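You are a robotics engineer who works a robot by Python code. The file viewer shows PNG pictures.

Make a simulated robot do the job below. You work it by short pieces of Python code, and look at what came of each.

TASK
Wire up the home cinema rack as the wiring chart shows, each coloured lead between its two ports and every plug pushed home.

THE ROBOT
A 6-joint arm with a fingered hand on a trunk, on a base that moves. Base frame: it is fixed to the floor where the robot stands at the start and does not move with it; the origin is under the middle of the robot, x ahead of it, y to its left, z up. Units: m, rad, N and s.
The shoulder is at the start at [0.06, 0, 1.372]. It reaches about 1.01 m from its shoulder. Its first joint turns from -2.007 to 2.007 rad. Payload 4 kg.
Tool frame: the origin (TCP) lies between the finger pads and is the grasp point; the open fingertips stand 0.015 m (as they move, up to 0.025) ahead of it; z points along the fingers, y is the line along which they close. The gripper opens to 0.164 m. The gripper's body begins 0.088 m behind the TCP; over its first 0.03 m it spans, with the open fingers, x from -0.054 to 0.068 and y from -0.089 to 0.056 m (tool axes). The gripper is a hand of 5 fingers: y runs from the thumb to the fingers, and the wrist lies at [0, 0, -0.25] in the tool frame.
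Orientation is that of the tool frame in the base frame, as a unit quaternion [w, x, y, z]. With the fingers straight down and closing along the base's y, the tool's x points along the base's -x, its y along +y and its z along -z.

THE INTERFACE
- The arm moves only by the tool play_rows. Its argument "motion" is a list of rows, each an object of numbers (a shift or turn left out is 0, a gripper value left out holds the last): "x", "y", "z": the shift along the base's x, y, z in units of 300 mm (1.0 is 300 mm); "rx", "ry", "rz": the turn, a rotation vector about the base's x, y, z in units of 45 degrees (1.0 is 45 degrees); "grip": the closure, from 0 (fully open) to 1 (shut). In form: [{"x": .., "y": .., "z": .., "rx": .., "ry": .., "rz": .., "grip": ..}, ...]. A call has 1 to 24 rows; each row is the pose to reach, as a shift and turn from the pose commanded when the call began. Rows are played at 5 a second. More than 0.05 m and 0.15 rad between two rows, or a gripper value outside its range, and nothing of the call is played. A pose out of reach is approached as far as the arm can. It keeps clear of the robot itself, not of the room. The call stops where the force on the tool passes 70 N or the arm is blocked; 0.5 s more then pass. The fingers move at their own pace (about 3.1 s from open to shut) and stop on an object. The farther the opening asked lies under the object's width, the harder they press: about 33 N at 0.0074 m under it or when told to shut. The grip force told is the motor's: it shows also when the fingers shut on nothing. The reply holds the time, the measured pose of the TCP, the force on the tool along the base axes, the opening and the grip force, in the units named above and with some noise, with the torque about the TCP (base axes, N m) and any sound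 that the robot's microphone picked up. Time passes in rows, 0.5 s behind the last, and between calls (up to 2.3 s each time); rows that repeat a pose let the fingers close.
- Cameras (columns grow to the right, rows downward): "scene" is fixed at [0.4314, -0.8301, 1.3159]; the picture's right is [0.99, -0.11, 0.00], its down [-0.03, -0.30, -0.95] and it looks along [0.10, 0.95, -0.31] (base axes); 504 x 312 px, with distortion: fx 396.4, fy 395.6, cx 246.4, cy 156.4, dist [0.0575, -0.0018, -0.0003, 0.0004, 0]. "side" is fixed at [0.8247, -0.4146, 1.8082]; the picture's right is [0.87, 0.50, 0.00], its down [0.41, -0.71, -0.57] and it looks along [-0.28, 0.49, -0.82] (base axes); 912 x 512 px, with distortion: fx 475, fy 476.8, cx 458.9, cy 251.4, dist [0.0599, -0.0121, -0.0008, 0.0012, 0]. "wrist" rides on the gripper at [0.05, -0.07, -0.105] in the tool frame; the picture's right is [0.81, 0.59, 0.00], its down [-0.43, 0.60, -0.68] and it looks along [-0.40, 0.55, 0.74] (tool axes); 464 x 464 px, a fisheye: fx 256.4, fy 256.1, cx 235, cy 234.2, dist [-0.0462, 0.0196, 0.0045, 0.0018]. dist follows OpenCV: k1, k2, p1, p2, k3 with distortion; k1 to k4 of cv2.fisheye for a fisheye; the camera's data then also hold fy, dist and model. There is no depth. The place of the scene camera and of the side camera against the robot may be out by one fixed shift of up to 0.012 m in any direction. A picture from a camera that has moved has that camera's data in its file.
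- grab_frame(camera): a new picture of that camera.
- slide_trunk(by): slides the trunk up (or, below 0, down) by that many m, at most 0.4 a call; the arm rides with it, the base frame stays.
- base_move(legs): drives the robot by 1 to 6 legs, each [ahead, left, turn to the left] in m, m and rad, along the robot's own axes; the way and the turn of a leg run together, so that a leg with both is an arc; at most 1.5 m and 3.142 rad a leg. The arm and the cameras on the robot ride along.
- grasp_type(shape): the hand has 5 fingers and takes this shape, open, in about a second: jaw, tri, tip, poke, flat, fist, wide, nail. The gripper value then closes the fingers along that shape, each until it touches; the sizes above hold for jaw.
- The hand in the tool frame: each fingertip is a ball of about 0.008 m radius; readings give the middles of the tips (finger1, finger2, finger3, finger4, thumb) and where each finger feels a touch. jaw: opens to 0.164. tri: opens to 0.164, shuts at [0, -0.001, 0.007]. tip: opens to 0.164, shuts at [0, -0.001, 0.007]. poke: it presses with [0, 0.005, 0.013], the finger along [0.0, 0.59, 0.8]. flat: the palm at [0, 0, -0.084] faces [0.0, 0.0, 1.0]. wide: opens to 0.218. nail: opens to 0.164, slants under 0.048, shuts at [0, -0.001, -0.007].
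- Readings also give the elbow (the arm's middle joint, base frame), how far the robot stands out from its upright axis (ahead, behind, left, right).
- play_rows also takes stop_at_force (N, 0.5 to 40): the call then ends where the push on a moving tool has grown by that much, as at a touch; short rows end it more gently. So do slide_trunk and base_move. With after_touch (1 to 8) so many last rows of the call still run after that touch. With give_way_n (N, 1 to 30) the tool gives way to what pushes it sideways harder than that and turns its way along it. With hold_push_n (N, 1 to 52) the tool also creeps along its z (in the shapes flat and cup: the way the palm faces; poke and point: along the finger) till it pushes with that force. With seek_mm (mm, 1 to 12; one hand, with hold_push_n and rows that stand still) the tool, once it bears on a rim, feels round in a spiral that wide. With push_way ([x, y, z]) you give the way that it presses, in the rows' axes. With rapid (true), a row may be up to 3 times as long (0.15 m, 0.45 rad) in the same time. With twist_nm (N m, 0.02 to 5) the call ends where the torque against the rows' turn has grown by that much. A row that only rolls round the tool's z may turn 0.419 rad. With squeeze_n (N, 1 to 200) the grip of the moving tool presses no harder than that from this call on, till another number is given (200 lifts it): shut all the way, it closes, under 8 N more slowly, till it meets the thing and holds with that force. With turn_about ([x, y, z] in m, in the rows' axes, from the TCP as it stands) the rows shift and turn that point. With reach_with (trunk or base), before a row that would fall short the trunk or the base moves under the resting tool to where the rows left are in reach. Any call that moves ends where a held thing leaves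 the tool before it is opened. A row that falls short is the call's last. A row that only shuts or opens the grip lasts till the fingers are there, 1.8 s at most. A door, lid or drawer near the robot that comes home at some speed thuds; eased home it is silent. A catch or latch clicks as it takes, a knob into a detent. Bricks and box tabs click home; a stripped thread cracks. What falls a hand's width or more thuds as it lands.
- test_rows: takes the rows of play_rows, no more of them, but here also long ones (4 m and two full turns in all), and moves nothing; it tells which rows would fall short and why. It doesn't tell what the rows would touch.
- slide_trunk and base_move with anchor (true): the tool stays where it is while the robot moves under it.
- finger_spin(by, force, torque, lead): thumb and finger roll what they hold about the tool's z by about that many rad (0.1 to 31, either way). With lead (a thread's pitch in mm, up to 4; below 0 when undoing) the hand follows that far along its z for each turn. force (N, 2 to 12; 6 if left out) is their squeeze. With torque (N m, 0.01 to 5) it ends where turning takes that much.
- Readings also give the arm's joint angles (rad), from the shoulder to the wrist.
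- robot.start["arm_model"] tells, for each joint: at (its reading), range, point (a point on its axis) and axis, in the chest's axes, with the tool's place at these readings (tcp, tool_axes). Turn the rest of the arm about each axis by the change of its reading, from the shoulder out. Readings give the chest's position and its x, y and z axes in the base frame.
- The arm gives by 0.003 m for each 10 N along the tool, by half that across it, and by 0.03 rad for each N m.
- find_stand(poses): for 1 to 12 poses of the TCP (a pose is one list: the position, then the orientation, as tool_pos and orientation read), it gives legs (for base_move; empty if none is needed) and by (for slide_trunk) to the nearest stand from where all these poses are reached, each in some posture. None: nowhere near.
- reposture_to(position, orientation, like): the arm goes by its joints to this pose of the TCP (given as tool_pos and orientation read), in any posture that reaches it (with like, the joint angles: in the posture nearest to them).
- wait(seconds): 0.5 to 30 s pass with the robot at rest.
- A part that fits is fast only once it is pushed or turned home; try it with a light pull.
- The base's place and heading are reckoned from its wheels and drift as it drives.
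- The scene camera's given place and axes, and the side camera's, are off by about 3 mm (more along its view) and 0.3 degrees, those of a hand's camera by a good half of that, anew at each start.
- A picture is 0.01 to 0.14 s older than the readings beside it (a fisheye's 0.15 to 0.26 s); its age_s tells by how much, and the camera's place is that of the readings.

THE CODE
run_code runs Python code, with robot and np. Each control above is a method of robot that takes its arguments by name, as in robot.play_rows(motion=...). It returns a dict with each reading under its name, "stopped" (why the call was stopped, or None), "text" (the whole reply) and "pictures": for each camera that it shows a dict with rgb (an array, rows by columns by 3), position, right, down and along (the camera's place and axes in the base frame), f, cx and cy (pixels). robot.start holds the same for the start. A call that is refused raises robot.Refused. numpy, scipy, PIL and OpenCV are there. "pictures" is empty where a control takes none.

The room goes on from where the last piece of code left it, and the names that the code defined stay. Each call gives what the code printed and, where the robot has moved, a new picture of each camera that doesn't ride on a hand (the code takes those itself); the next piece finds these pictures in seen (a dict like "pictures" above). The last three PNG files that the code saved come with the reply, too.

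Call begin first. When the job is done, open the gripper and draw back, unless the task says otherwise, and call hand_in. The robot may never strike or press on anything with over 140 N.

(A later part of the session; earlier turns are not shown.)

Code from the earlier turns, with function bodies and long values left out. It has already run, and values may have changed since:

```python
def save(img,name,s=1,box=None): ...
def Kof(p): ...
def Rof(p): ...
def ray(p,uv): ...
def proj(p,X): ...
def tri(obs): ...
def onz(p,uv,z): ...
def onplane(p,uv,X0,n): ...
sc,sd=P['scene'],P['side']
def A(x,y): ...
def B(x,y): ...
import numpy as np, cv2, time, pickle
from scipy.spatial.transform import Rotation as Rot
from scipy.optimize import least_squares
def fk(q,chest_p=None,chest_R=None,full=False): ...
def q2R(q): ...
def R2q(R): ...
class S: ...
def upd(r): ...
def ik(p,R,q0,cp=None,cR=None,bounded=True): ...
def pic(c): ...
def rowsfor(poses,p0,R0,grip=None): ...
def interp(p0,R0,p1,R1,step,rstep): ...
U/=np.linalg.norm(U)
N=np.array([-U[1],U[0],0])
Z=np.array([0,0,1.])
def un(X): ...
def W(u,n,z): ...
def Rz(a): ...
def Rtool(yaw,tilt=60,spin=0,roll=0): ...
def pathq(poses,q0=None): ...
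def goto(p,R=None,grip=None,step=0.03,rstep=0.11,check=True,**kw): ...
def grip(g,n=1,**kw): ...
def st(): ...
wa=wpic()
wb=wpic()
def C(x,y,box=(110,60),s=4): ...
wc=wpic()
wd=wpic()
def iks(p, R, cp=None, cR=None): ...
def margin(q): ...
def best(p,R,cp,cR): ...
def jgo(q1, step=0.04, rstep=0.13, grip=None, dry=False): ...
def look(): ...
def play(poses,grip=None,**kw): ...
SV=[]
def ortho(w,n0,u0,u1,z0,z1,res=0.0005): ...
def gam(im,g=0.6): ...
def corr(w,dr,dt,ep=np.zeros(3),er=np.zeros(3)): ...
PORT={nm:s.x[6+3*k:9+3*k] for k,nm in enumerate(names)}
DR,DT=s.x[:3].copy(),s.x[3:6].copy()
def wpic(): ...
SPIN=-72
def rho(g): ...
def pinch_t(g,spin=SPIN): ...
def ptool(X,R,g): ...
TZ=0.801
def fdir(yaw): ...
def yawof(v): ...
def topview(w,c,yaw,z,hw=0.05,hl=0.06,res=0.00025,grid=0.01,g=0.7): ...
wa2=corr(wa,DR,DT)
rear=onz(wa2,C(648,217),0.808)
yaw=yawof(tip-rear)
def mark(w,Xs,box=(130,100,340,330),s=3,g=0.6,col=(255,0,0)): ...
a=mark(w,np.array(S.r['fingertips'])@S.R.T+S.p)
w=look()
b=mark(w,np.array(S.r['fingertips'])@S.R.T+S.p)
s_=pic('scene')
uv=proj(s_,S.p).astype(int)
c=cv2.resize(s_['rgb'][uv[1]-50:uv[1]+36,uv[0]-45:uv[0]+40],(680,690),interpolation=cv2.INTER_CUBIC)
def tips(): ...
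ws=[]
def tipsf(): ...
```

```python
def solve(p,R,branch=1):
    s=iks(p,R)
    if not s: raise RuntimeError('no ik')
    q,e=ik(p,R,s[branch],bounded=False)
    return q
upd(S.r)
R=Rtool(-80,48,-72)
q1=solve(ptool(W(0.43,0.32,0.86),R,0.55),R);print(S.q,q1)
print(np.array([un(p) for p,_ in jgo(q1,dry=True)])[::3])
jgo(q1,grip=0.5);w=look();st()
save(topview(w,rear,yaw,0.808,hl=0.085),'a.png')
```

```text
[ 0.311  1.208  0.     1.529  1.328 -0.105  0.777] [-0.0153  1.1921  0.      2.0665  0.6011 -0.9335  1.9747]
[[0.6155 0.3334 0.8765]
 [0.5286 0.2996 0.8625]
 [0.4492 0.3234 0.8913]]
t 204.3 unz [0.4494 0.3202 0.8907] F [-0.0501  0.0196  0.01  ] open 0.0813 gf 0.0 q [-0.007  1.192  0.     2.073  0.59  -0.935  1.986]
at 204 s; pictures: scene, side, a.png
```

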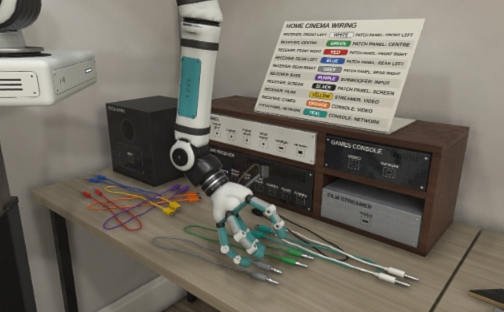

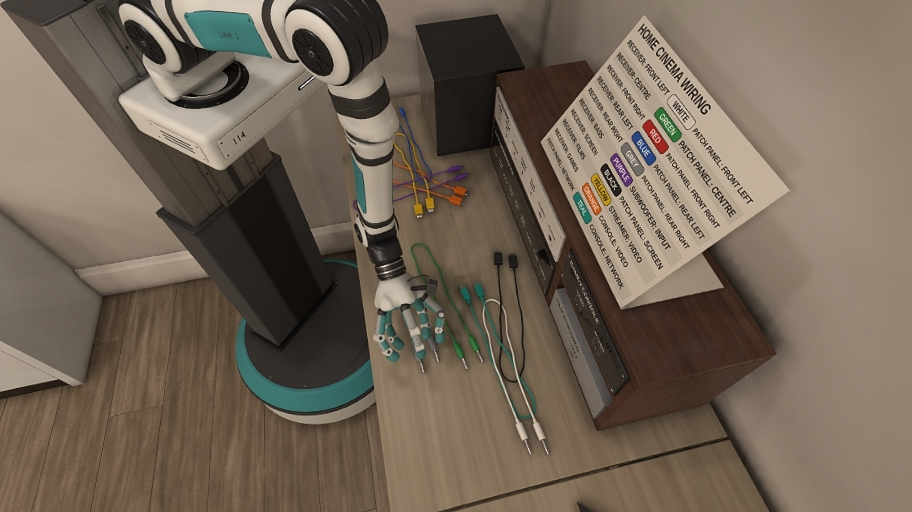

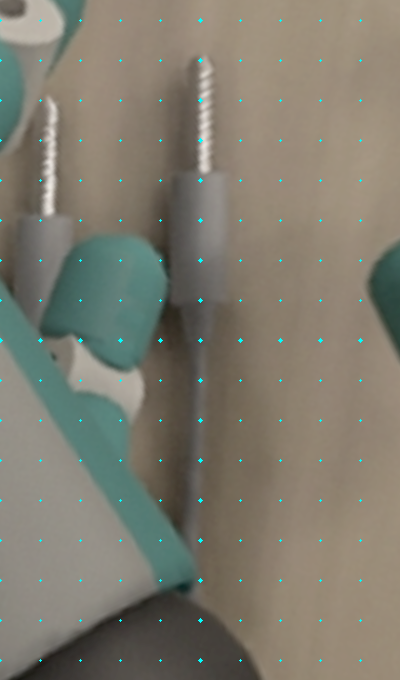

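```python
def g_of_lat(lat): return 1-(lat/0.588-0.008)/0.082
def tipfloor(tilt): return TZ+float(np.interp(tilt,[45,50,55,62,70],[0.0083,0.009,0.0104,0.0136,0.018]))
def settle_to(p,R,tol=0.0006,n=3,grip=None):
    for i in range(n):
        if np.linalg.norm(S.p-p)<tol and Rot.from_matrix(S.R@R.T).magnitude()<0.01: break
        goto(p,R,grip=grip,check=False)
def pick(rear,yaw,hw,s=0.006,tilt=48,ghold=0.88,clear=0.0035,gap=0.001):
    R=Rtool(yaw,tilt,SPIN);f=fdir(yaw);G=rear+f*s;G[2]=tipfloor(tilt)
    g0=g_of_lat(hw+0.008+clear);g1=g_of_lat(hw+0.0065)
    goto(ptool(G+Z*0.025,R,g0),R,grip=g0);grip(g0,2)
    goto(ptool(G+Z*0.006,R,g0),R,step=0.006);
    r=goto(ptool(G-Z*0.003,R,g0),R,step=0.001,stop_at_force=1.5,check=False)
    e=S.p+S.R@pinch_t(g0)-G;print('touch err',np.round([e@np.cross(f,Z),e@f,e[2]],4))
    e[2]=0
    if np.linalg.norm(e)<0.001: e*=0
    p0=S.p.copy();rows=rowsfor([(p0+Z*gap-e,S.R)]*2,p0,S.R,g0)
    gs=np.linspace(g0,g1,4)[1:]
    for g in gs: rows+=rowsfor([(p0+Z*gap-e-R@(pinch_t(g)-pinch_t(g0)),S.R)],p0,S.R,g)
    rows.append(dict(rows[-1]))
    for g in np.arange(g1+0.025,ghold+0.012,0.025):
        x=dict(rows[-1]);x['grip']=float(min(g,ghold));rows.append(x)
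    x=dict(rows[-1]);x['grip']=ghold;rows+=[x]*2
    upd(robot.play_rows(motion=rows));tips()
    upd(robot.wait(seconds=1.0));tips()
rear=rear+fdir(yaw)*0.010
pick(rear,yaw,0.00725)
goto(S.p+Z*0.03,step=0.008);w=look();tips();st()
def crop(w,box=(150,100,310,300),s=4,g=0.6): return cv2.resize(gam(w['rgb'],g)[box[1]:box[3],box[0]:box[2]],None,fx=s,fy=s,interpolation=cv2.INTER_CUBIC)
def fcrop(cam,X,h=40,s=8,g=0.7):
    p=pic(cam);uv=np.round(proj(p,X)).astype(int);S.fc=(p,(uv[0]-h,uv[1]-h),s)
    im=cv2.copyMakeBorder(p['rgb'],h,h,h,h,cv2.BORDER_CONSTANT)[uv[1]:uv[1]+2*h,uv[0]:uv[0]+2*h]
    return cv2.resize(gam(im,g),None,fx=s,fy=s,interpolation=cv2.INTER_CUBIC)
save(np.hstack([crop(w),fcrop('scene',S.p,40,10)]),'a.png')
```

```text
touch err [ 0.0012 -0.0002  0.0001]
 t 221.6 tips [[-1, -6, -2], [8, -2, -1], [11, 8, 2], [-12, 7, 2], [-10, -4, 0]] op 0.0278 gf 33.4 touch [None, None, None, [-8, 6, 6], None]
 t 222.7 tips [[-1, -6, -2], [8, -2, -1], [11, 8, 2], [-12, 7, 2], [-10, -4, 0]] op 0.0278 gf 33.2 touch [None, None, None, [-9, 6, 5], None]
 t 224.8 tips [[-1, -6, -2], [8, -2, -1], [11, 8, 2], [-12, 7, 2], [-10, -4, 0]] op 0.0278 gf 32.4 touch [None, None, None, [-8, 6, 5], None]
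t 224.8 unz [0.4381 0.324  0.8565] F [-0.0031  0.3183 -0.09  ] open 0.0278 gf 32.4 q [-0.047  1.293  0.     2.     0.628 -0.958  2.012]
at 225 s; pictures: scene, side, a.png
```

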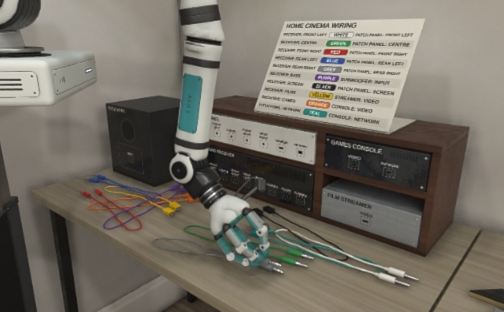

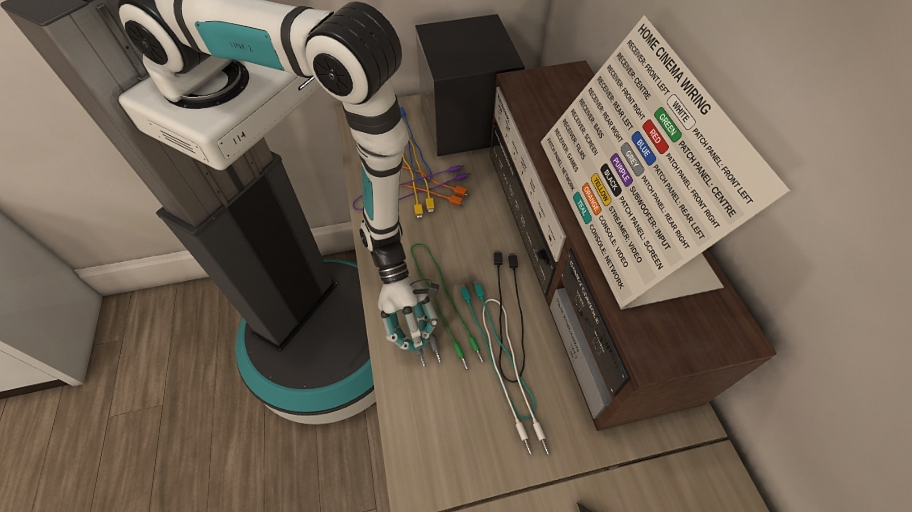

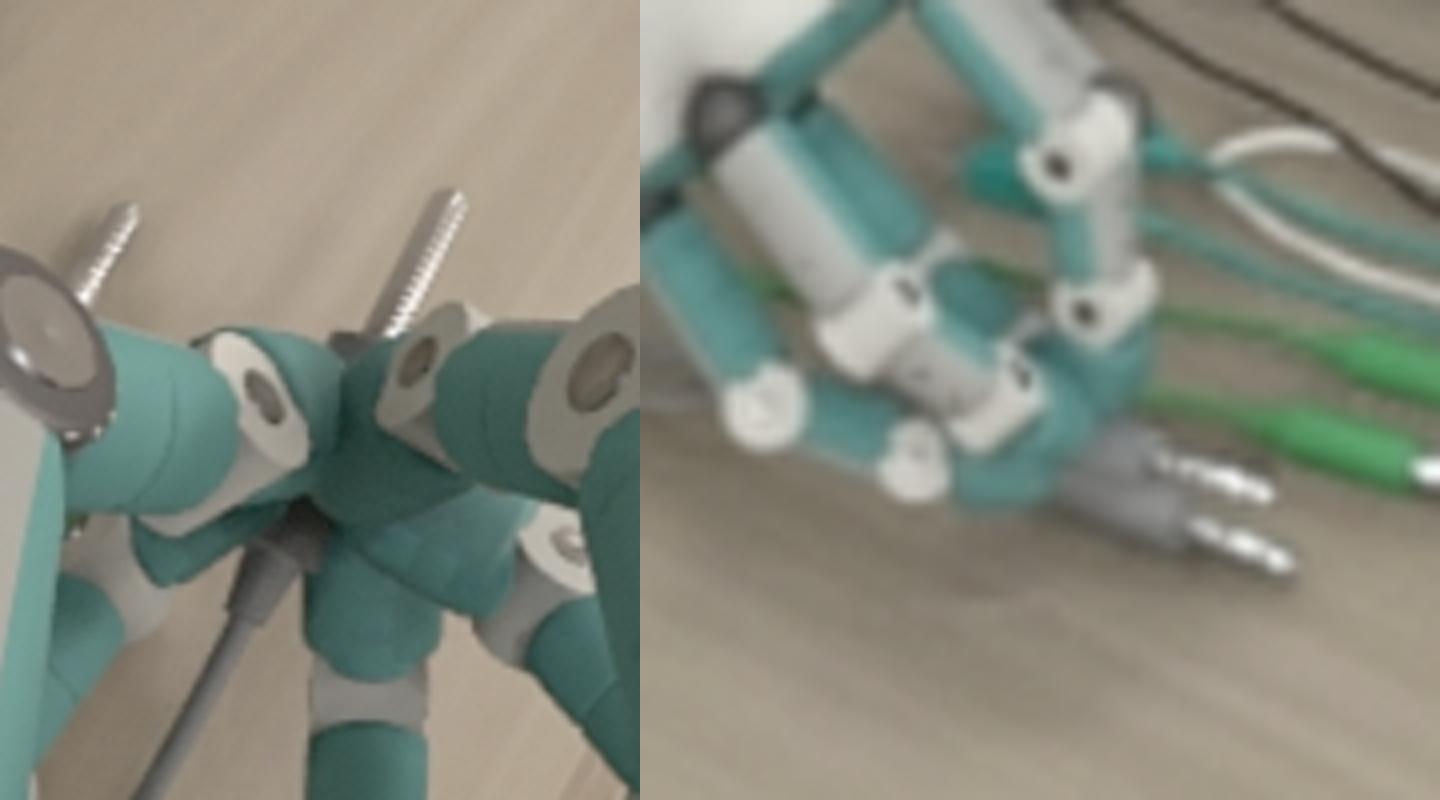

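```python
lib4=r'''
QH=Rz(np.radians(SPIN))   # tool -> H
def circ(s,r,n=24): a=np.linspace(0,2*np.pi,n+1);return np.c_[r*np.cos(a),np.full(n+1,s),r*np.sin(a)]
def boxw(s0,s1,hw,hh,dz=0):
    rect=lambda s:np.array([[-hw,s,-hh+dz],[hw,s,-hh+dz],[hw,s,hh+dz],[-hw,s,hh+dz],[-hw,s,-hh+dz]])
    a,b=rect(s0),rect(s1);return [a,b]+[np.linspace(a[i],b[i],5) for i in range(4)]
# plug frame: x right, y along (origin at rear face centre), z up
KIND={'jack':dict(L=0.032,nose=0.030,hw=0.00725,hh=0.00725,nw=0.003,nh=0.003,round=True)}
def wire(kind,view=None):
    k=KIND[kind];L=k['L']
    if k['round']:
        ls=[circ(0,k['hw']),circ(L,k['hw']),circ(L,k['nw']),circ(L+k['nose']-0.003,k['nw']),circ(L+k['nose'],k['nw']*0.4),circ(-0.01,0.0028)]
        if view is not None:
            e=np.cross([0,1,0],view);e/=np.linalg.norm(e)
            for sg in (1,-1):
                ls.append(np.linspace([0,0,0],[0,L,0],5)+sg*e*k['hw']);ls.append(np.linspace([0,L,0],[0,L+k['nose']-0.003,0],5)+sg*e*k['nw'])
        return ls
    return boxw(0,L,k['hw'],k['hh'])+boxw(L,L+k['nose'],k['nw'],k['nh'])+[circ(-0.01,0.0028)]
def overlay(im,w,box,s,kind,Xp,Rp,col=(255,0,255)):
    im=im.copy()
    for l in wire(kind,Rp.T@(w['position']-Xp)):
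        u=(proj(w,l@Rp.T+Xp)-np.array(box[:2])+.5)*s-.5
        cv2.polylines(im,[np.round(u*16).astype(np.int32)],False,col,1,cv2.LINE_AA,4)
    return im
def Rplug(yaw,pitch=0,roll=0):
    f=fdir(yaw);return np.stack([np.cross(f,Z),f,Z],1)@Rot.from_euler('XY',[pitch,roll],degrees=True).as_matrix()
def inhand(x):
    # x: rear-centre in H (3), tilt, yaw, roll (deg) -> pose in the tool frame
    t=np.radians(x[3]);f=np.array([0,-np.cos(t),np.sin(t)]);up=np.array([0,-np.sin(t),-np.cos(t)])
    Rh=np.stack([np.array([1.,0,0]),f,up],1)@Rot.from_euler('ZY',[x[4],x[5]],degrees=True).as_matrix()
    return QH.T@np.array(x[:3]),QH.T@Rh
def plugworld(x,tp,tR):
    X,R=inhand(x);return tp+tR@X,tR@R
def fithand(obs,x0,sig=(0.001,0.01,0.01,20,6,6)):
    # obs: (picture, local point or ('line',p0,p1), pixel, sigma_px)
    def f(x):
        res=[]
        for w,P_,uv,sg in obs:
            X,R=plugworld(x,w['tp'],w['tR'])
            if isinstance(P_[0],str):
                d=ray(w,uv);n=np.cross(X+R@np.array(P_[1])-w['position'],X+R@np.array(P_[2])-w['position']);n/=np.linalg.norm(n)
                res+=[d@n*w['f']/sg]
            else: res+=list((proj(w,X+R@np.array(P_))-uv)/sg)
        return np.r_[res,(x-np.array(x0))/np.array(sig)]
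    s=least_squares(f,np.array(x0,float),x_scale=[.001,.001,.001,1,1,1])
    cov=np.linalg.inv(s.jac.T@s.jac)
    print('fit',np.round(s.x[:3]*1000,1),np.round(s.x[3:],1),'sd',np.round(np.sqrt(np.diag(cov))*[1000,1000,1000,1,1,1],1),'res',np.round(s.fun,1))
    return s.x
'''
open('lib4.py','w').write(lib4);exec(lib4)
BX=(150,100,310,300)
def c4(x,y,box=BX,s=4): return np.array([(x+.5)/s-.5+box[0],(y+.5)/s-.5+box[1]])
AX=('line',(0,0,0),(0,0.06,0))
xh=fithand([(w,(0,0.062,0),c4(458,191),0.5),(w,(0,-0.01,0),c4(243,612),0.7),(w,AX,c4(384,335),0.5)],[0,0.014,-0.002,48,0,0])
save(np.hstack([overlay(crop(w),w,BX,4,'jack',*plugworld(xh,S.p,S.R)),overlay(fcrop('scene',S.p,40,10),S.fc[0],S.fc[1],10,'jack',*plugworld(xh,S.p,S.R))]),'a.png')
```

```text
fit [-0.2 18.5  2.5] [40.7 -0.1  0. ] sd [0.9 1.9 1.9 2.9 1.1 6. ] res [ 0.1  0.1  0.2  0.1  0.2 -0.2  0.5  0.5 -0.4 -0.   0. ]
at 227 s; pictures: a.png
```

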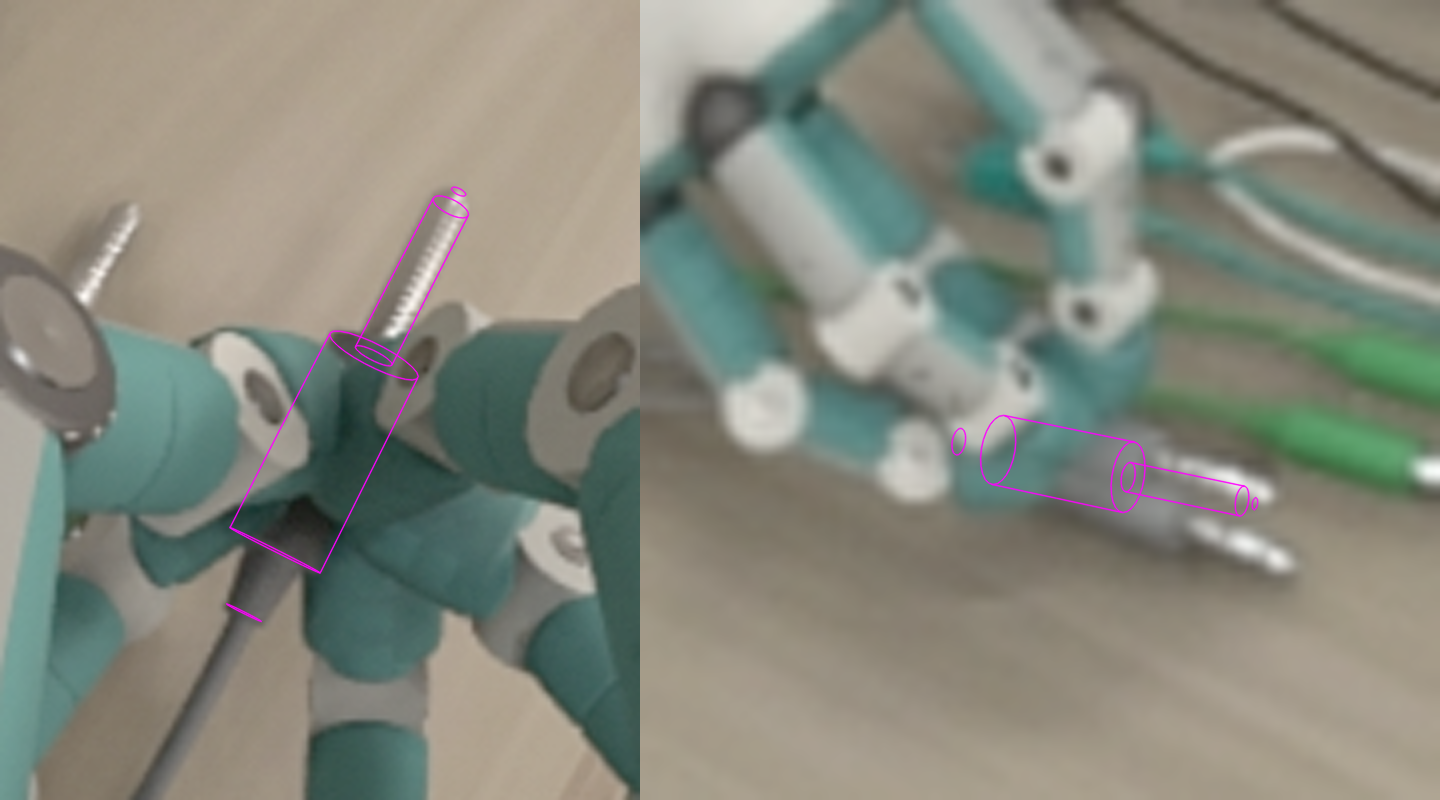

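```python
def patch(w,X,e1,e2,h,res):
    a=np.arange(-h,h+1e-9,res);aa,bb=np.meshgrid(a,a);Pp=X+aa[...,None]*e1+bb[...,None]*e2
    uv=proj(w,Pp.reshape(-1,3)).reshape(aa.shape+(2,)).astype(np.float32)
    return cv2.remap(w['rgb'],uv[...,0],uv[...,1],cv2.INTER_CUBIC).astype(np.float32)
def match(w,cam,X,e1,e2,h=0.022,srch=0.02,res=0.0005,blur=3):
    t=cv2.GaussianBlur(patch(w,X,e1,e2,h,res),(0,0),blur);im=patch(cam,X,e1,e2,h+srch,res)
    m=cv2.matchTemplate(im,t,cv2.TM_CCOEFF_NORMED);_,v,_,(x,y)=cv2.minMaxLoc(m)
    return X+(x*res-srch)*e1+(y*res-srch)*e2,v
wb2,wc2,wd2=[corr(x,DR,DT) for x in (wb,wc,wd)]
tgt=[(wa2,C(451,211)),(wa2,C(447,408)),(wa2,C(340,625)),(wa2,C(355,750)),(wb2,C(245,360)),(wb2,C(240,520)),(wb2,C(565,805)),(wc2,C(360,125)),(wc2,C(405,325)),(wc2,C(350,640)),(wc2,C(480,725)),(wc2,C(672,795))]
CAL={}
for nm,cam in [('scene',sc),('side',sd)]:
    ob=[]
    for w_,uv in tgt:
        X=onz(w_,uv,0.810);Y,v=match(w_,cam,X,U,N);ob.append((X,proj(cam,Y),v))
    for pn,i in [('P_RL',2),('P_FL',2),('P_C',1),('P_FR',1),('P_RR',0),('P_SCR',12),('P_NET',12),('S_VID',9),('C_VID',10)]:
        X=PORT[pn]+Z*0.008;Y,v=match(corr(SV[i],DR,DT),cam,X,U,Z,h=0.018,blur=3);ob.append((X,proj(cam,Y),v))
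    ob=[o for o in ob if o[2]>0.6]
    def f(x):
        c=corr(cam,x[:3],x[3:]);return np.r_[np.concatenate([(proj(c,X)-uv)/0.4 for X,uv,v in ob]),x[:3]/0.005,x[3:]/0.01]
    s=least_squares(f,np.zeros(6),loss='soft_l1',x_scale=0.001);CAL[nm]=s.x
    print(nm,len(ob),s.x,np.round(np.linalg.norm(s.fun[:-6].reshape(-1,2),axis=1)*0.4,1))
def pic(c): return corr(robot.grab_frame(camera=c)['pictures'][c],CAL[c][:3],CAL[c][3:])
goto(S.p+Z*0.03,step=0.01);w=look();tips()
save(np.hstack([overlay(fcrop(c,S.p+fdir(yaw)*0.01,30,10),S.fc[0],S.fc[1],10,'jack',*plugworld(xh,S.p,S.R)) for c in ['scene','side']]),'a.png')
```

```text
scene 16 [ 0.0062  0.0014 -0.0102 -0.0059  0.0059 -0.    ] [1.9 1.8 1.1 0.6 0.7 0.3 1.3 0.1 0.1 0.2 0.5 0.3 0.5 0.4 1.  0.1]
side 19 [-0.0038  0.0176 -0.0042 -0.0183 -0.0067  0.0065] [2.7 1.3 0.7 0.3 0.5 1.  0.7 0.9 0.6 0.8 1.2 0.4 0.9 0.7 0.5 0.2 0.4 0.3 0.8]
 t 230.7 tips [[-1, -6, -2], [8, -2, -1], [11, 8, 2], [-12, 7, 2], [-10, -4, 0]] op 0.0278 gf 32.9 touch [None, None, None, [-8, 6, 6], None]
at 231 s; pictures: scene, side, a.png
```

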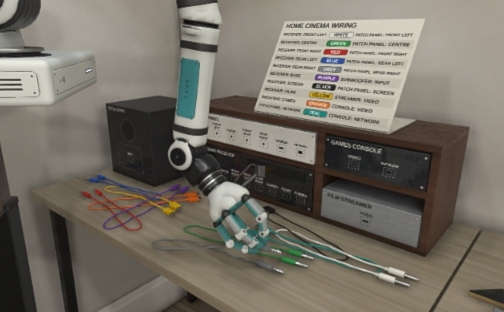

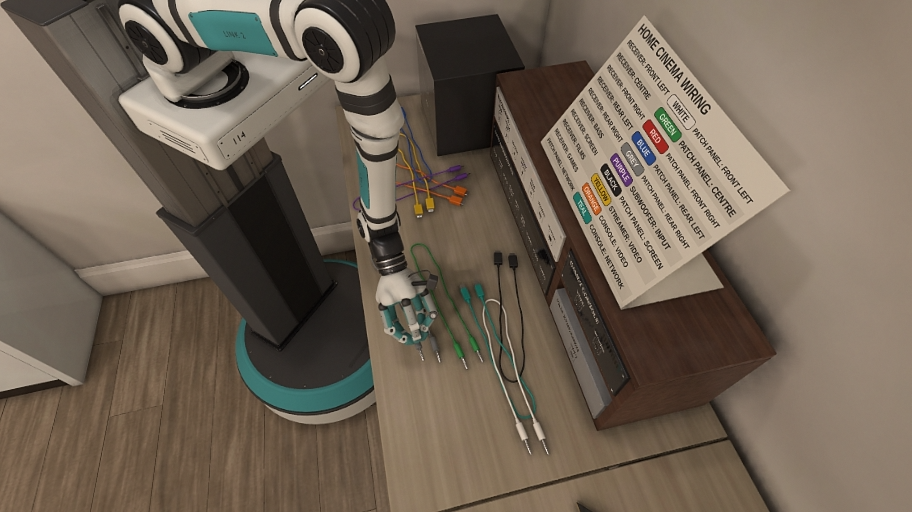

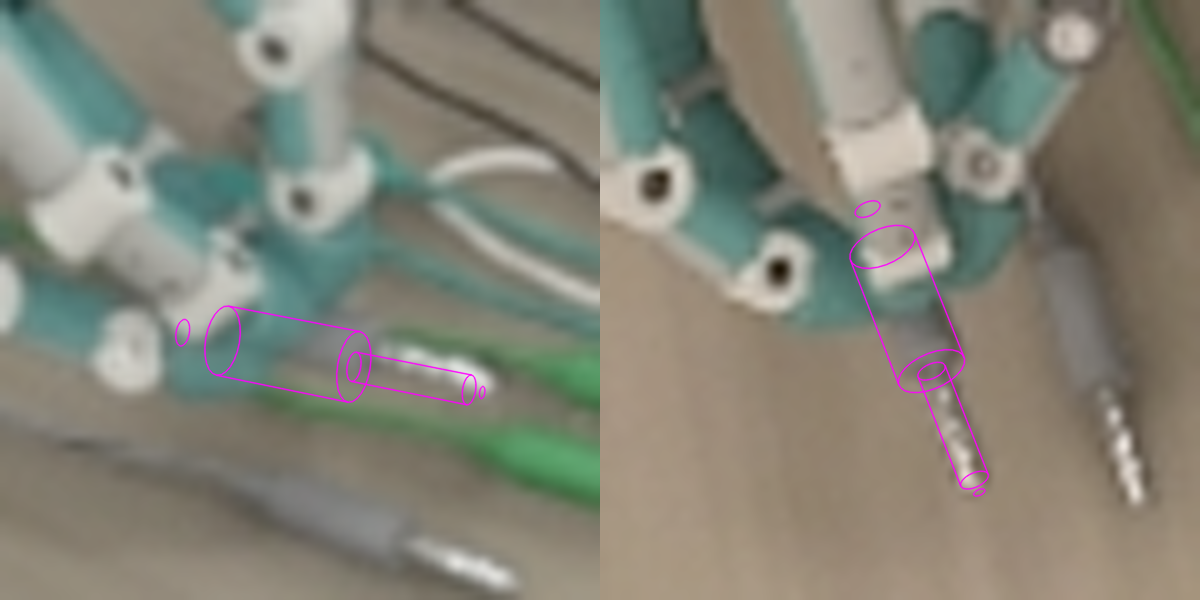

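```python
PYAW=0.23
NP=fdir(PYAW);UP=np.cross(NP,Z)
def toolfor(xh,Xrear,Rp):
    X,R=inhand(xh);tR=Rp@R.T;return Xrear-tR@X,tR
def portpose(xh,kind,port,stand,du=0,dz=0,pitch=0,yaw=0,roll=0):
    k=KIND[kind];Rp=Rplug(PYAW+yaw,pitch,roll);tipw=PORT[port]-NP*stand+UP*du+Z*dz
    return toolfor(xh,tipw-Rp[:,1]*(k['L']+k['nose']),Rp)
def drawport(im,w,box,s,port,col=(0,255,0)):
    X=PORT[port]
    l=np.array([X+UP*a*0.0143+Z*b*0.011 for a,b in [(-1,-1),(1,-1),(1,1),(-1,1),(-1,-1)]])
    for ll in [l,np.array([X-UP*.002,X+UP*.002]),np.array([X-Z*.002,X+Z*.002])]:
        u=(proj(w,ll)-np.array(box[:2])+.5)*s-.5;cv2.polylines(im,[np.round(u*16).astype(np.int32)],False,col,1,cv2.LINE_AA,4)
    return im
def show(w,xh,kind,port=None,box=(170,90,330,270),s=4,cams=('scene',),name='a.png'):
    a=crop(w,box,s);b=overlay(a,w,box,s,kind,*plugworld(xh,w['tp'],w['tR']))
    if port: b=drawport(b,w,box,s,port)
    ims=[a,b];H=a.shape[0]
    X,R=plugworld(xh,S.p,S.R);fs=[]
    for c in cams:
        h=H//(2*len(cams)*8) if len(cams)>1 else 25
        sc_=8 if len(cams)>1 else 12
        im=fcrop(c,X+R[:,1]*0.03,h,sc_);fs.append(im)
    if fs:
        f=np.vstack(fs);f=cv2.copyMakeBorder(f,0,max(0,H-f.shape[0]),0,0,cv2.BORDER_CONSTANT)[:H];ims.append(f)
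    save(np.hstack(ims),name)
p,R=portpose(xh,'jack','R_RR',0.10,dz=0.04)
goto(p,R,step=0.02,rstep=0.08);tips()
p,R=portpose(xh,'jack','R_RR',0.012);goto(p,R,step=0.012);w=look();tips();st()
show(w,xh,'jack','R_RR',cams=('scene','side'))
```

```text
t 237.1 tips [[-1, -6, -2], [8, -2, -1], [11, 8, 2], [-14, 8, 2], [-10, -4, 0]] op 0.0278 gf 32.9 touch [None, None, None, [-9, 6, 6], None]
 t 240.3 tips [[-1, -6, -2], [8, -2, -1], [11, 8, 2], [-14, 8, 2], [-10, -4, 0]] op 0.0278 gf 33.1 touch [None, None, None, [-7, 5, 6], None]
t 240.3 unz [0.1815 0.5788 0.8618] F [-0.2359 -0.3683 -0.33  ] open 0.0278 gf 33.1 q [-0.389  1.225  0.     1.887 -0.386 -0.691  1.908]
at 241 s; pictures: scene, side, a.png
```

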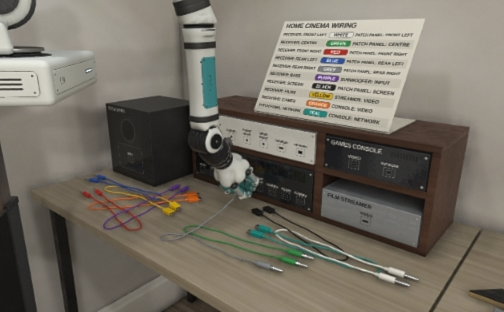

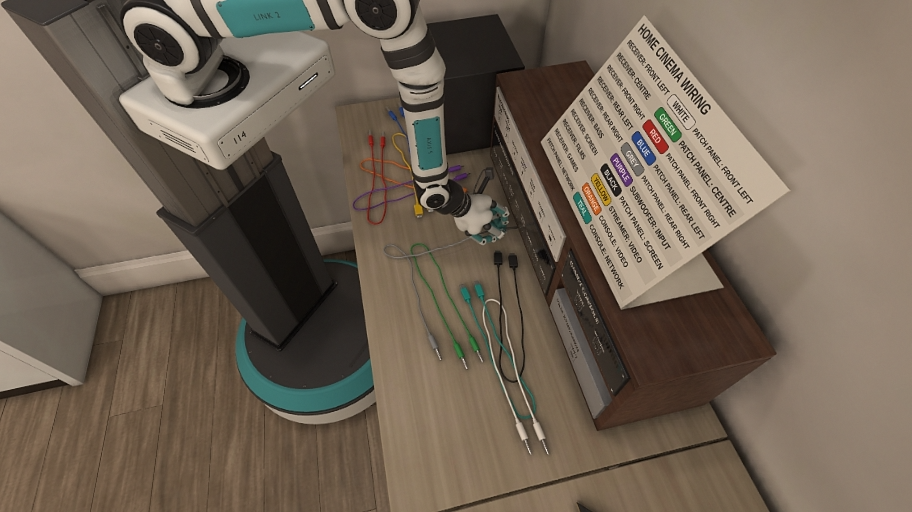

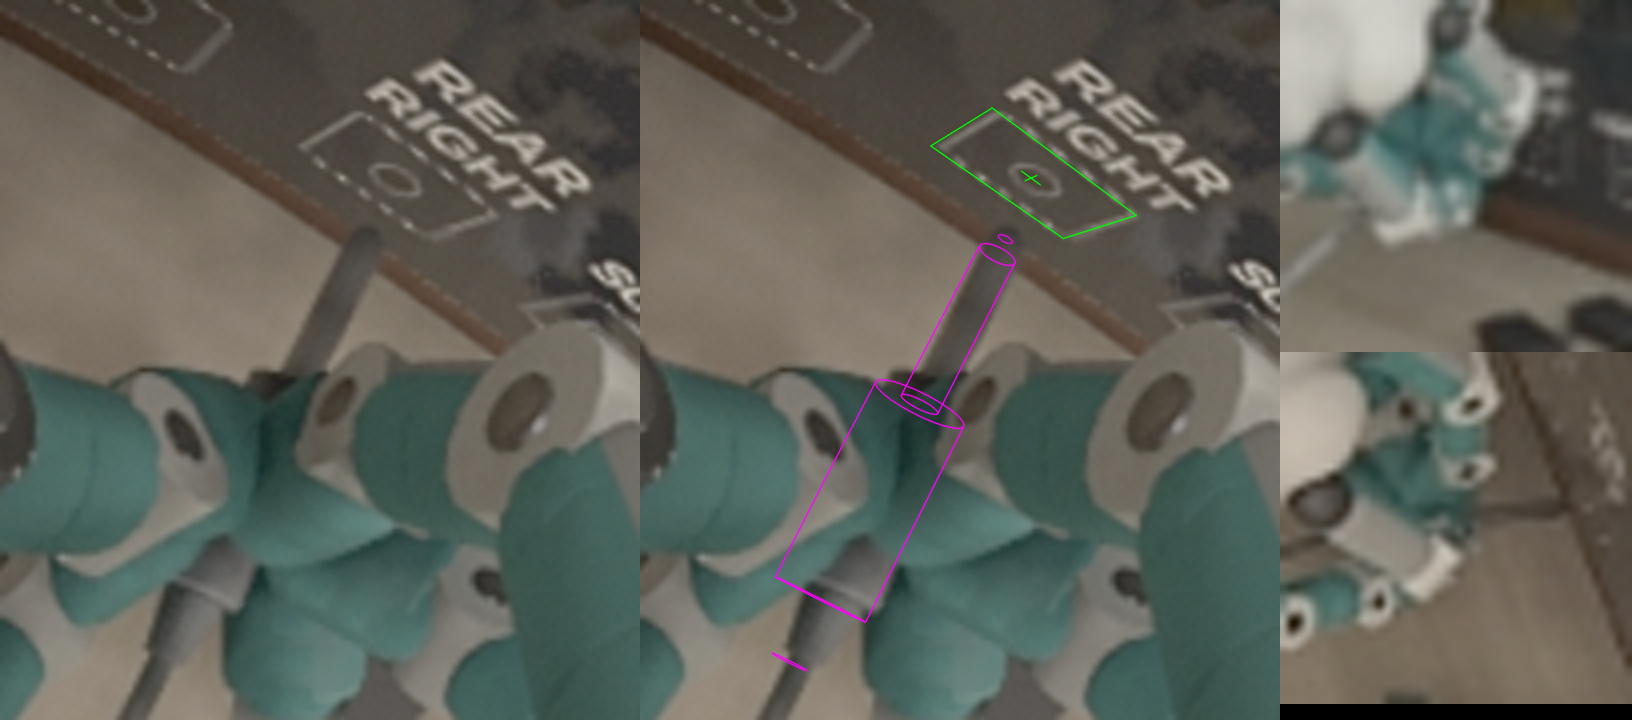

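```python
B2=(170,90,330,270)
xh=fithand([(w,(0,0.062,0),c4(369,231,B2),0.5),(w,(0,-0.01,0),c4(162,655,B2),0.7),(w,AX,c4(305,360,B2),0.5)],[0,0.016,0.0,45,0,0])
p,R=portpose(xh,'jack','R_RR',0.008);goto(p,R,step=0.012)
p,R=portpose(xh,'jack','R_RR',-0.008);r=goto(p,R,step=0.001,stop_at_force=2,check=False);w=look();tips();st()
def tipinfo(xh,kind,port):
    X,R=plugworld(xh,S.p,S.R);k=KIND[kind];e=X+R[:,1]*(k['L']+k['nose'])-PORT[port];print('tip rel port (u,n,z) mm',np.round(np.array([e@UP,e@NP,e[2]])*1000,1))
tipinfo(xh,'jack','R_RR')
show(w,xh,'jack','R_RR',cams=('scene','side'))
```

```text
fit [-0.  15.4  1.7] [43.5 -0.1  0. ] sd [0.9 1.9 2.  2.6 1.  6. ] res [ 0.   0.   0.   0.   0.  -0.  -0.1  0.2 -0.1 -0.   0. ]
 t 248.3 tips [[-1, -6, -2], [8, -2, -1], [11, 8, 2], [-12, 6, 3], [-10, -4, 0]] op 0.0277 gf 33.4 touch [None, None, None, [-8, 6, 5], None]
t 248.3 unz [0.1793 0.5981 0.8593] F [ 0.061  -0.3589 -0.69  ] open 0.0277 gf 33.4 q [-0.398  1.257  0.     1.838 -0.386 -0.716  1.911]
tip rel port (u,n,z) mm [-2.  9.  1.]
at 249 s; pictures: scene, side, a.png
```

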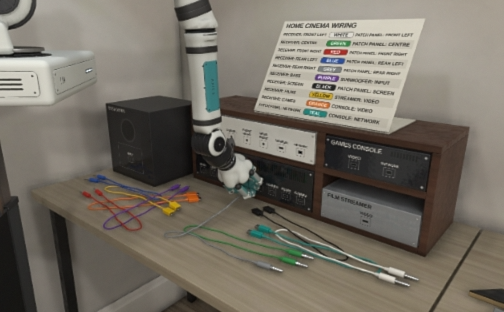

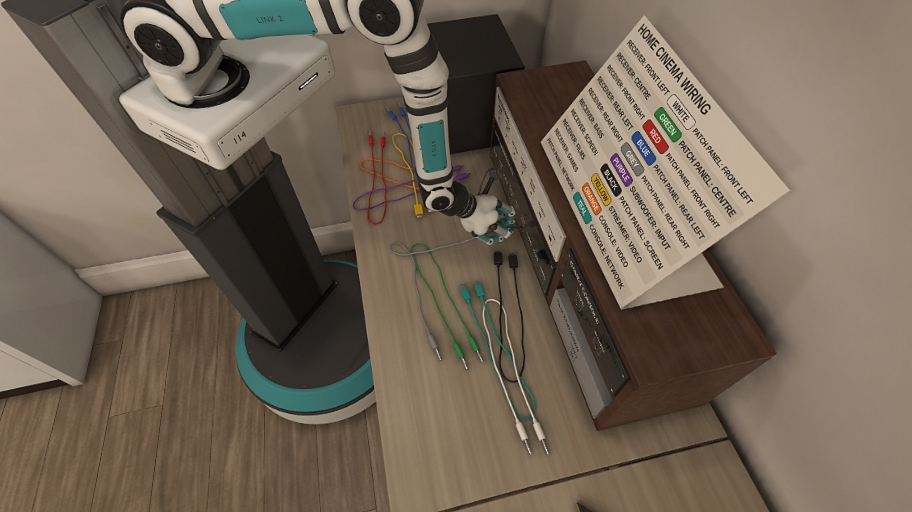

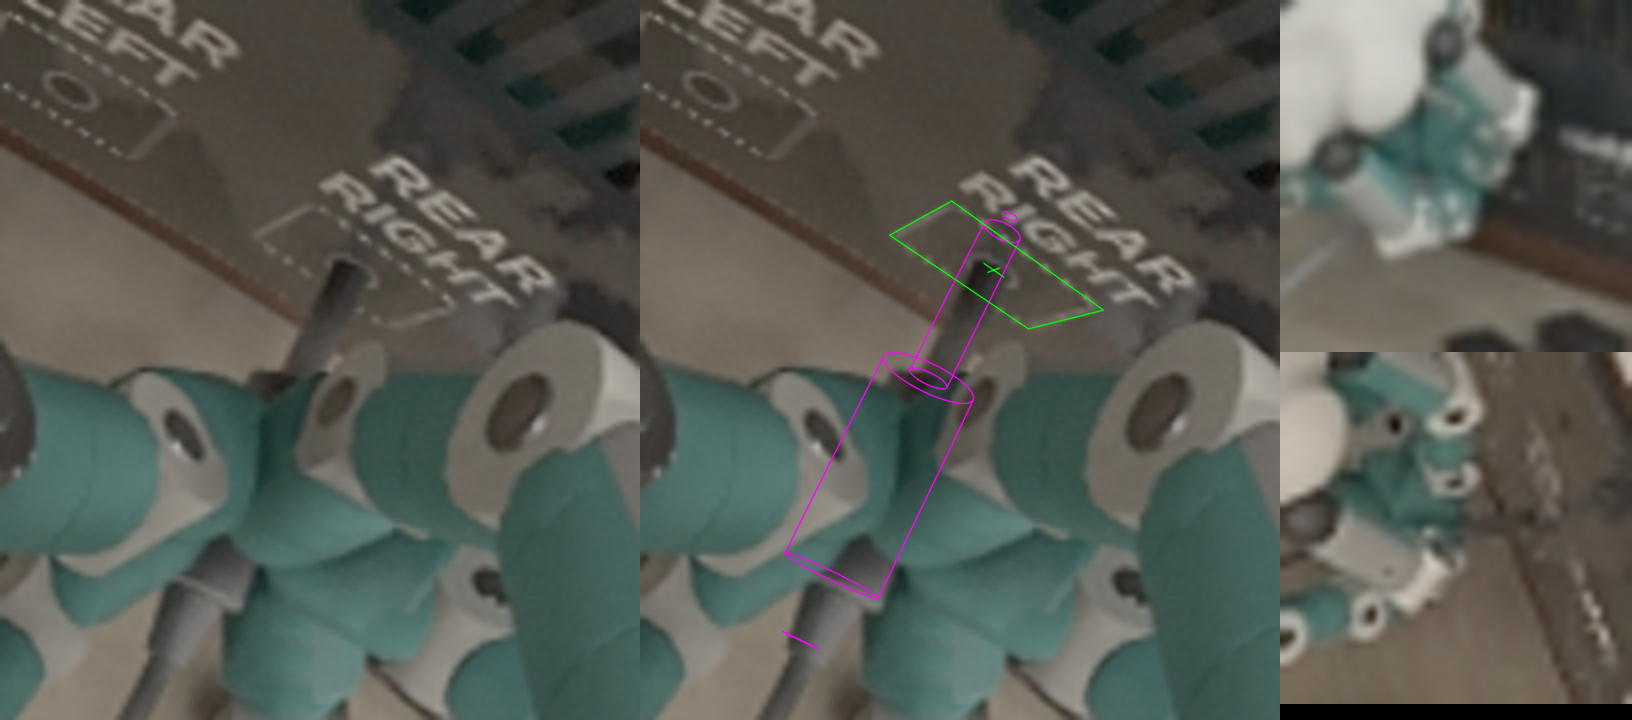

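```python
for s_ in SV[:8]+[w]:
    print(s_['tR'].T@(s_['position']-s_['tp'])*1000, s_['tR'].T@s_['along'],s_['tR'].T@s_['right'])
for i in range(3):
    r=upd(robot.wait(seconds=0.5));g_=robot.grab_frame(camera='wrist');w_=g_['pictures']['wrist'];print(un(S.p),S.R.T@(w_['position']-S.p)*1000,un(w_['position']))
```

```text
[  51.4908  -67.8772 -104.9149] [-0.3965  0.5502  0.7349] [ 0.8092  0.5876 -0.0035]
[  51.8932  -70.3018 -103.0833] [-0.3995  0.5477  0.7352] [0.8087 0.5883 0.0012]
[  53.9825  -68.1917 -104.4026] [-0.3962  0.5484  0.7364] [ 0.8088  0.5881 -0.0027]
[  52.7241  -68.9732 -104.6144] [-0.3982  0.5468  0.7366] [0.8087 0.5881 0.0006]
[  51.0406  -71.5343 -103.1281] [-0.3988  0.5488  0.7346] [0.8098 0.5867 0.0013]
[  50.9965  -69.1051 -103.4037] [-0.3977  0.5488  0.7353] [ 0.8091  0.5878 -0.001 ]
[  51.2448  -67.9665 -104.5205] [-0.4003  0.547   0.7352] [0.8092 0.5876 0.0034]
[  52.6559  -67.5809 -104.3541] [-0.3971  0.5472  0.7368] [ 0.8091  0.5876 -0.0004]
[  50.3912  -67.3535 -104.0856] [-0.4002  0.5455  0.7365] [0.8075 0.5898 0.0018]
[0.1793 0.5981 0.8593] [  51.2052  -67.8978 -103.9245] [0.1306 0.5765 0.9826]
[0.1793 0.5981 0.8594] [  51.1397  -67.8766 -103.852 ] [0.1306 0.5765 0.9826]
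[0.1793 0.5981 0.8593] [  51.2052  -67.8978 -103.9245] [0.1306 0.5765 0.9826]
at 253 s; pictures: scene, side
```

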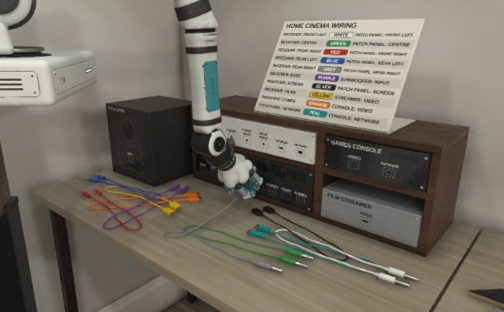

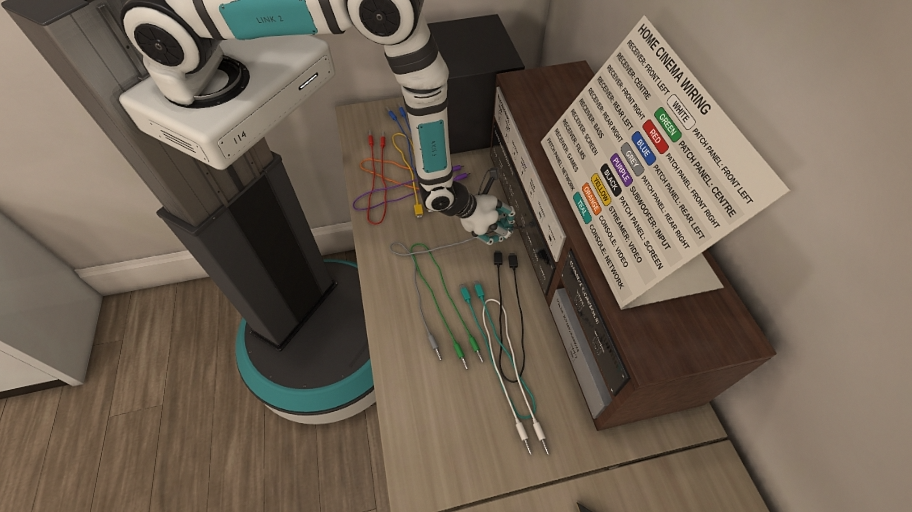

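```python
raw=SV+[wa,wb,wc,wd]
MT=np.mean([s_['tR'].T@(s_['position']-s_['tp']) for s_ in raw],0)
MR=Rot.from_matrix([s_['tR'].T@Rof(s_) for s_ in raw]).mean().as_matrix()
print(MT,MR)
def toolfromcam(wr):
    R=Rot.from_matrix(Rof(wr)@MR.T).as_matrix();return wr['position']-R@MT,R
def wpic():
    wr=robot.grab_frame(camera='wrist')['pictures']['wrist'];S.p,S.R=toolfromcam(wr)
    w=corr(wr,DR,DT);w['tp']=S.p.copy();w['tR']=S.R.copy();S.w=w;return w
def upd(r):
    if 'tool_pos' in r:
        S.r=r;S.q=np.array(r['joint angles'],float)
        S.cp=np.array(r['chest position'],float);S.cR=np.array(r['chest axes'],float).T
        wpic()
        for k in r:
            if 'sound' in k or 'hear' in k: print('SOUND',k,r[k])
    return r
for s_ in SV[:13]: print(un(toolfromcam(s_)[0]),end=' ')
w=look()
xh=fithand([(w,(0,0.062,0),c4(369,231,B2),0.5),(w,(0,-0.01,0),c4(162,655,B2),0.7),(w,AX,c4(305,360,B2),0.5)],[0,0.016,0.0,45,0,0])
tipinfo(xh,'jack','R_RR')
for k in range(6):
    p,R=portpose(xh,'jack','R_RR',-0.012-0.004*k);r=goto(p,R,step=0.001,stop_at_force=3,check=False);w=look();tipinfo(xh,'jack','R_RR');st()
    if r['stopped']: break
tips();print(r['text'][-300:])
show(w,xh,'jack','R_RR',cams=('scene','side'))
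```

```text
[ 0.051  -0.0696 -0.1042] [[ 0.809  -0.4322 -0.3984]
 [ 0.5879  0.5951  0.548 ]
 [ 0.0002 -0.6775  0.7355]]
[0.203  0.5641 1.0013] [0.0985 0.5641 0.9978] [0.0015 0.5642 1.0034] [-0.0269  0.5675  0.9015] [0.0519 0.5657 0.908 ] [0.1306 0.5647 0.9036] [0.2092 0.5679 0.9036] [0.2934 0.5631 0.9069] [0.4022 0.5659 0.9027] [0.48   0.5659 0.9032] [0.4974 0.5654 1.0021] [0.4218 0.5634 1.003 ] [0.2876 0.562  0.9959] fit [-0.  16.5  0.4] [44.  -0.2  0. ] sd [0.9 1.9 2.  2.6 0.9 6. ] res [-0.  -0.   0.  -0.  -0.  -0.   0.   0.  -0.1 -0.   0. ]
tip rel port (u,n,z) mm [-0.7  7.2  0.1]
STOPPED: stopped in row 5: the force on the tool changed by as much as was asked; the commanded pose now lies on the row's line, as far along as the tool got
tip rel port (u,n,z) mm [ 0.7 11.1  0.2]
t 258.1 unz [0.1814 0.6017 0.8584] F [-0.0604 -0.5467 -0.76  ] open 0.0278 gf 32.4 q [-0.403  1.262  0.     1.833 -0.368 -0.724  1.908]
 t 258.1 tips [[-1, -6, -2], [8, -2, -1], [11, 8, 2], [-13, 6, 2], [-10, -4, 0]] op 0.0278 gf 32.4 touch [None, None, None, [-8, 6, 5], None]
ut: [0.597, 0.308, 0.321, 0.308]
chest position: [0.0034, 0.0033, 1.3724]
chest axes: [[1.0, 0.0, -0.0017], [0.0, 1.0, -0.0017], [0.0017, 0.0017, 1.0]]
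stopped in row 5: the force on the tool changed by as much as was asked; the commanded pose now lies on the row's line, as far along as the tool got
at 259 s; pictures: scene, side, a.png
```

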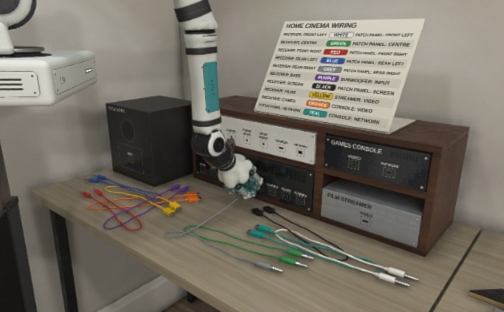

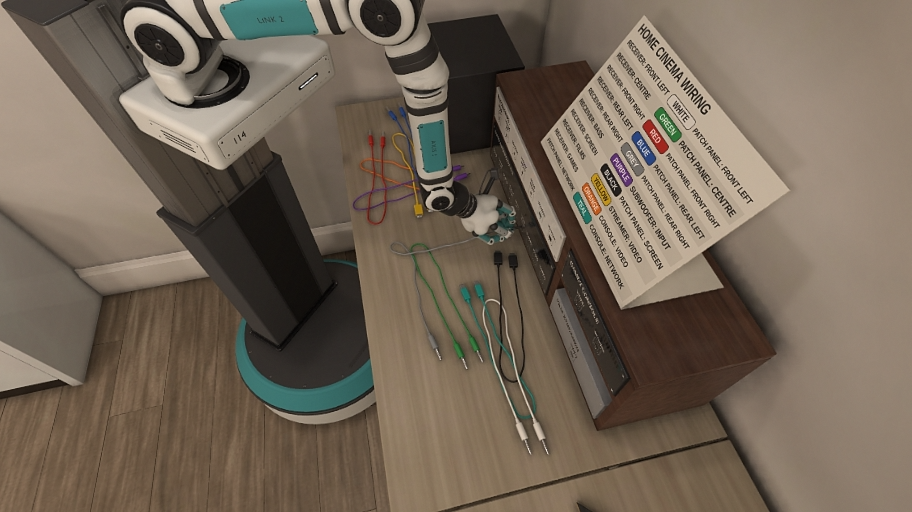

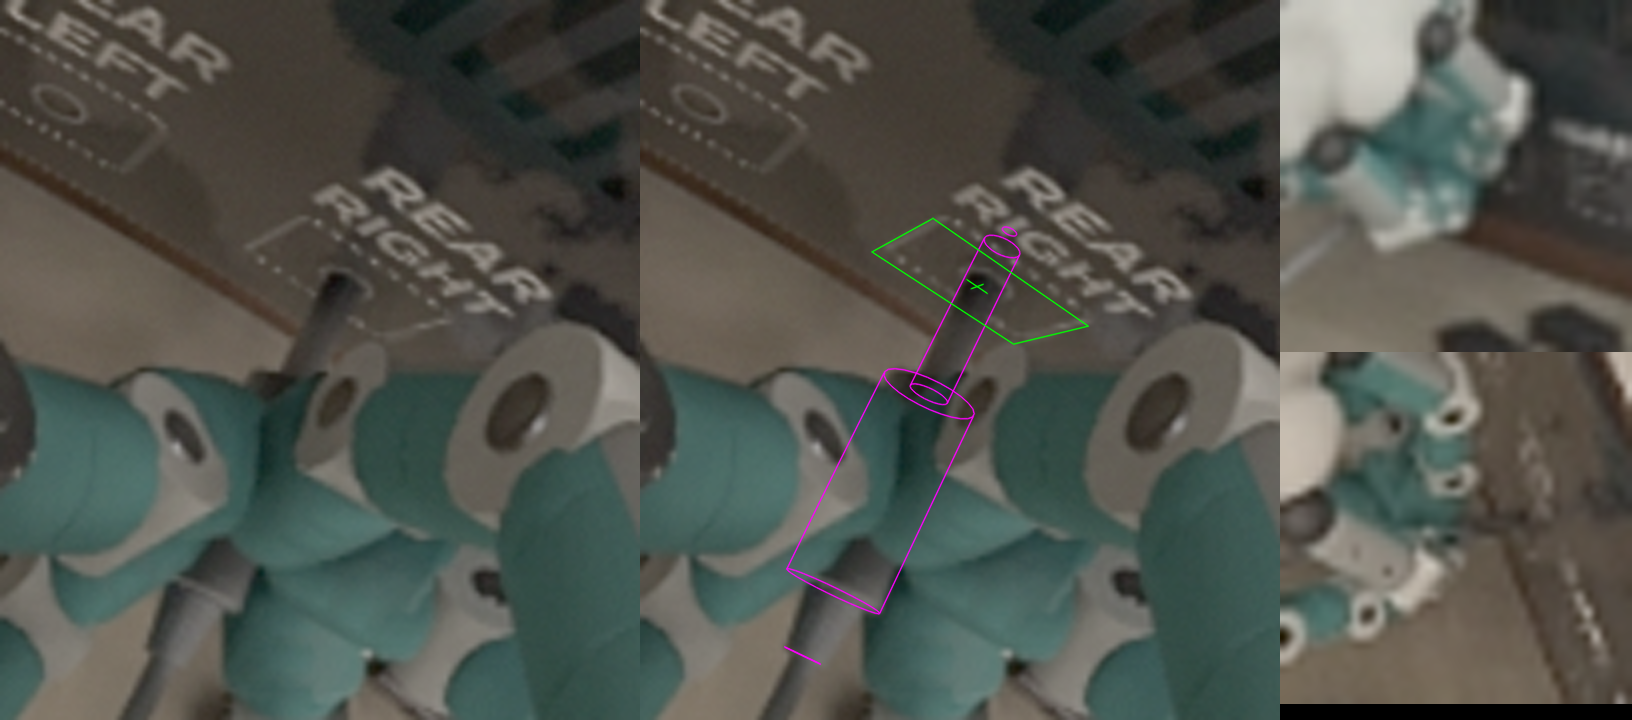

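```python
def rel(d,step=0.001,**kw):
    d=np.array(d,float);n=max(1,int(np.ceil(np.linalg.norm(d)/step-1e-6)))
    return play([(S.p+d*k/n,S.R) for k in range(1,n+1)],**kw)
ws=[]
for k in range(8):
    r=rel(NP*0.003,stop_at_force=10);w=look();ws.append(w)
    print(k,un(np.array(S.r['mean force'])),S.r['moment'],end=' ');tipinfo(xh,'jack','R_RR')
    if r['stopped'] or np.linalg.norm(S.r['mean force'])>9: break
tips()
show(w,xh,'jack','R_RR',cams=('scene','side'))
```

```text
0 [ 0.0266 -5.0575 -0.95  ] [-0.04, 0.05, 0.01] tip rel port (u,n,z) mm [ 1.  10.1 -1.5]
1 [ 1.4895 -7.006  -1.17  ] [-0.08, 0.07, -0.01] tip rel port (u,n,z) mm [-0.6 12.9 -0.1]
2 [ 1.8664 -6.3997 -1.13  ] [-0.06, 0.04, 0.02] tip rel port (u,n,z) mm [-0.6 15.5 -1.8]
3 [ 1.8694 -8.9394 -1.7   ] [-0.06, 0.03, 0.02] tip rel port (u,n,z) mm [-0.2 17.2 -0.6]
 t 268.1 tips [[0, -5, -1], [8, -2, -1], [11, 8, 2], [-12, 7, 1], [-10, -4, 0]] op 0.0278 gf 32.4 touch [None, None, None, [-8, 6, 6], None]
at 269 s; pictures: scene, side, a.png
```

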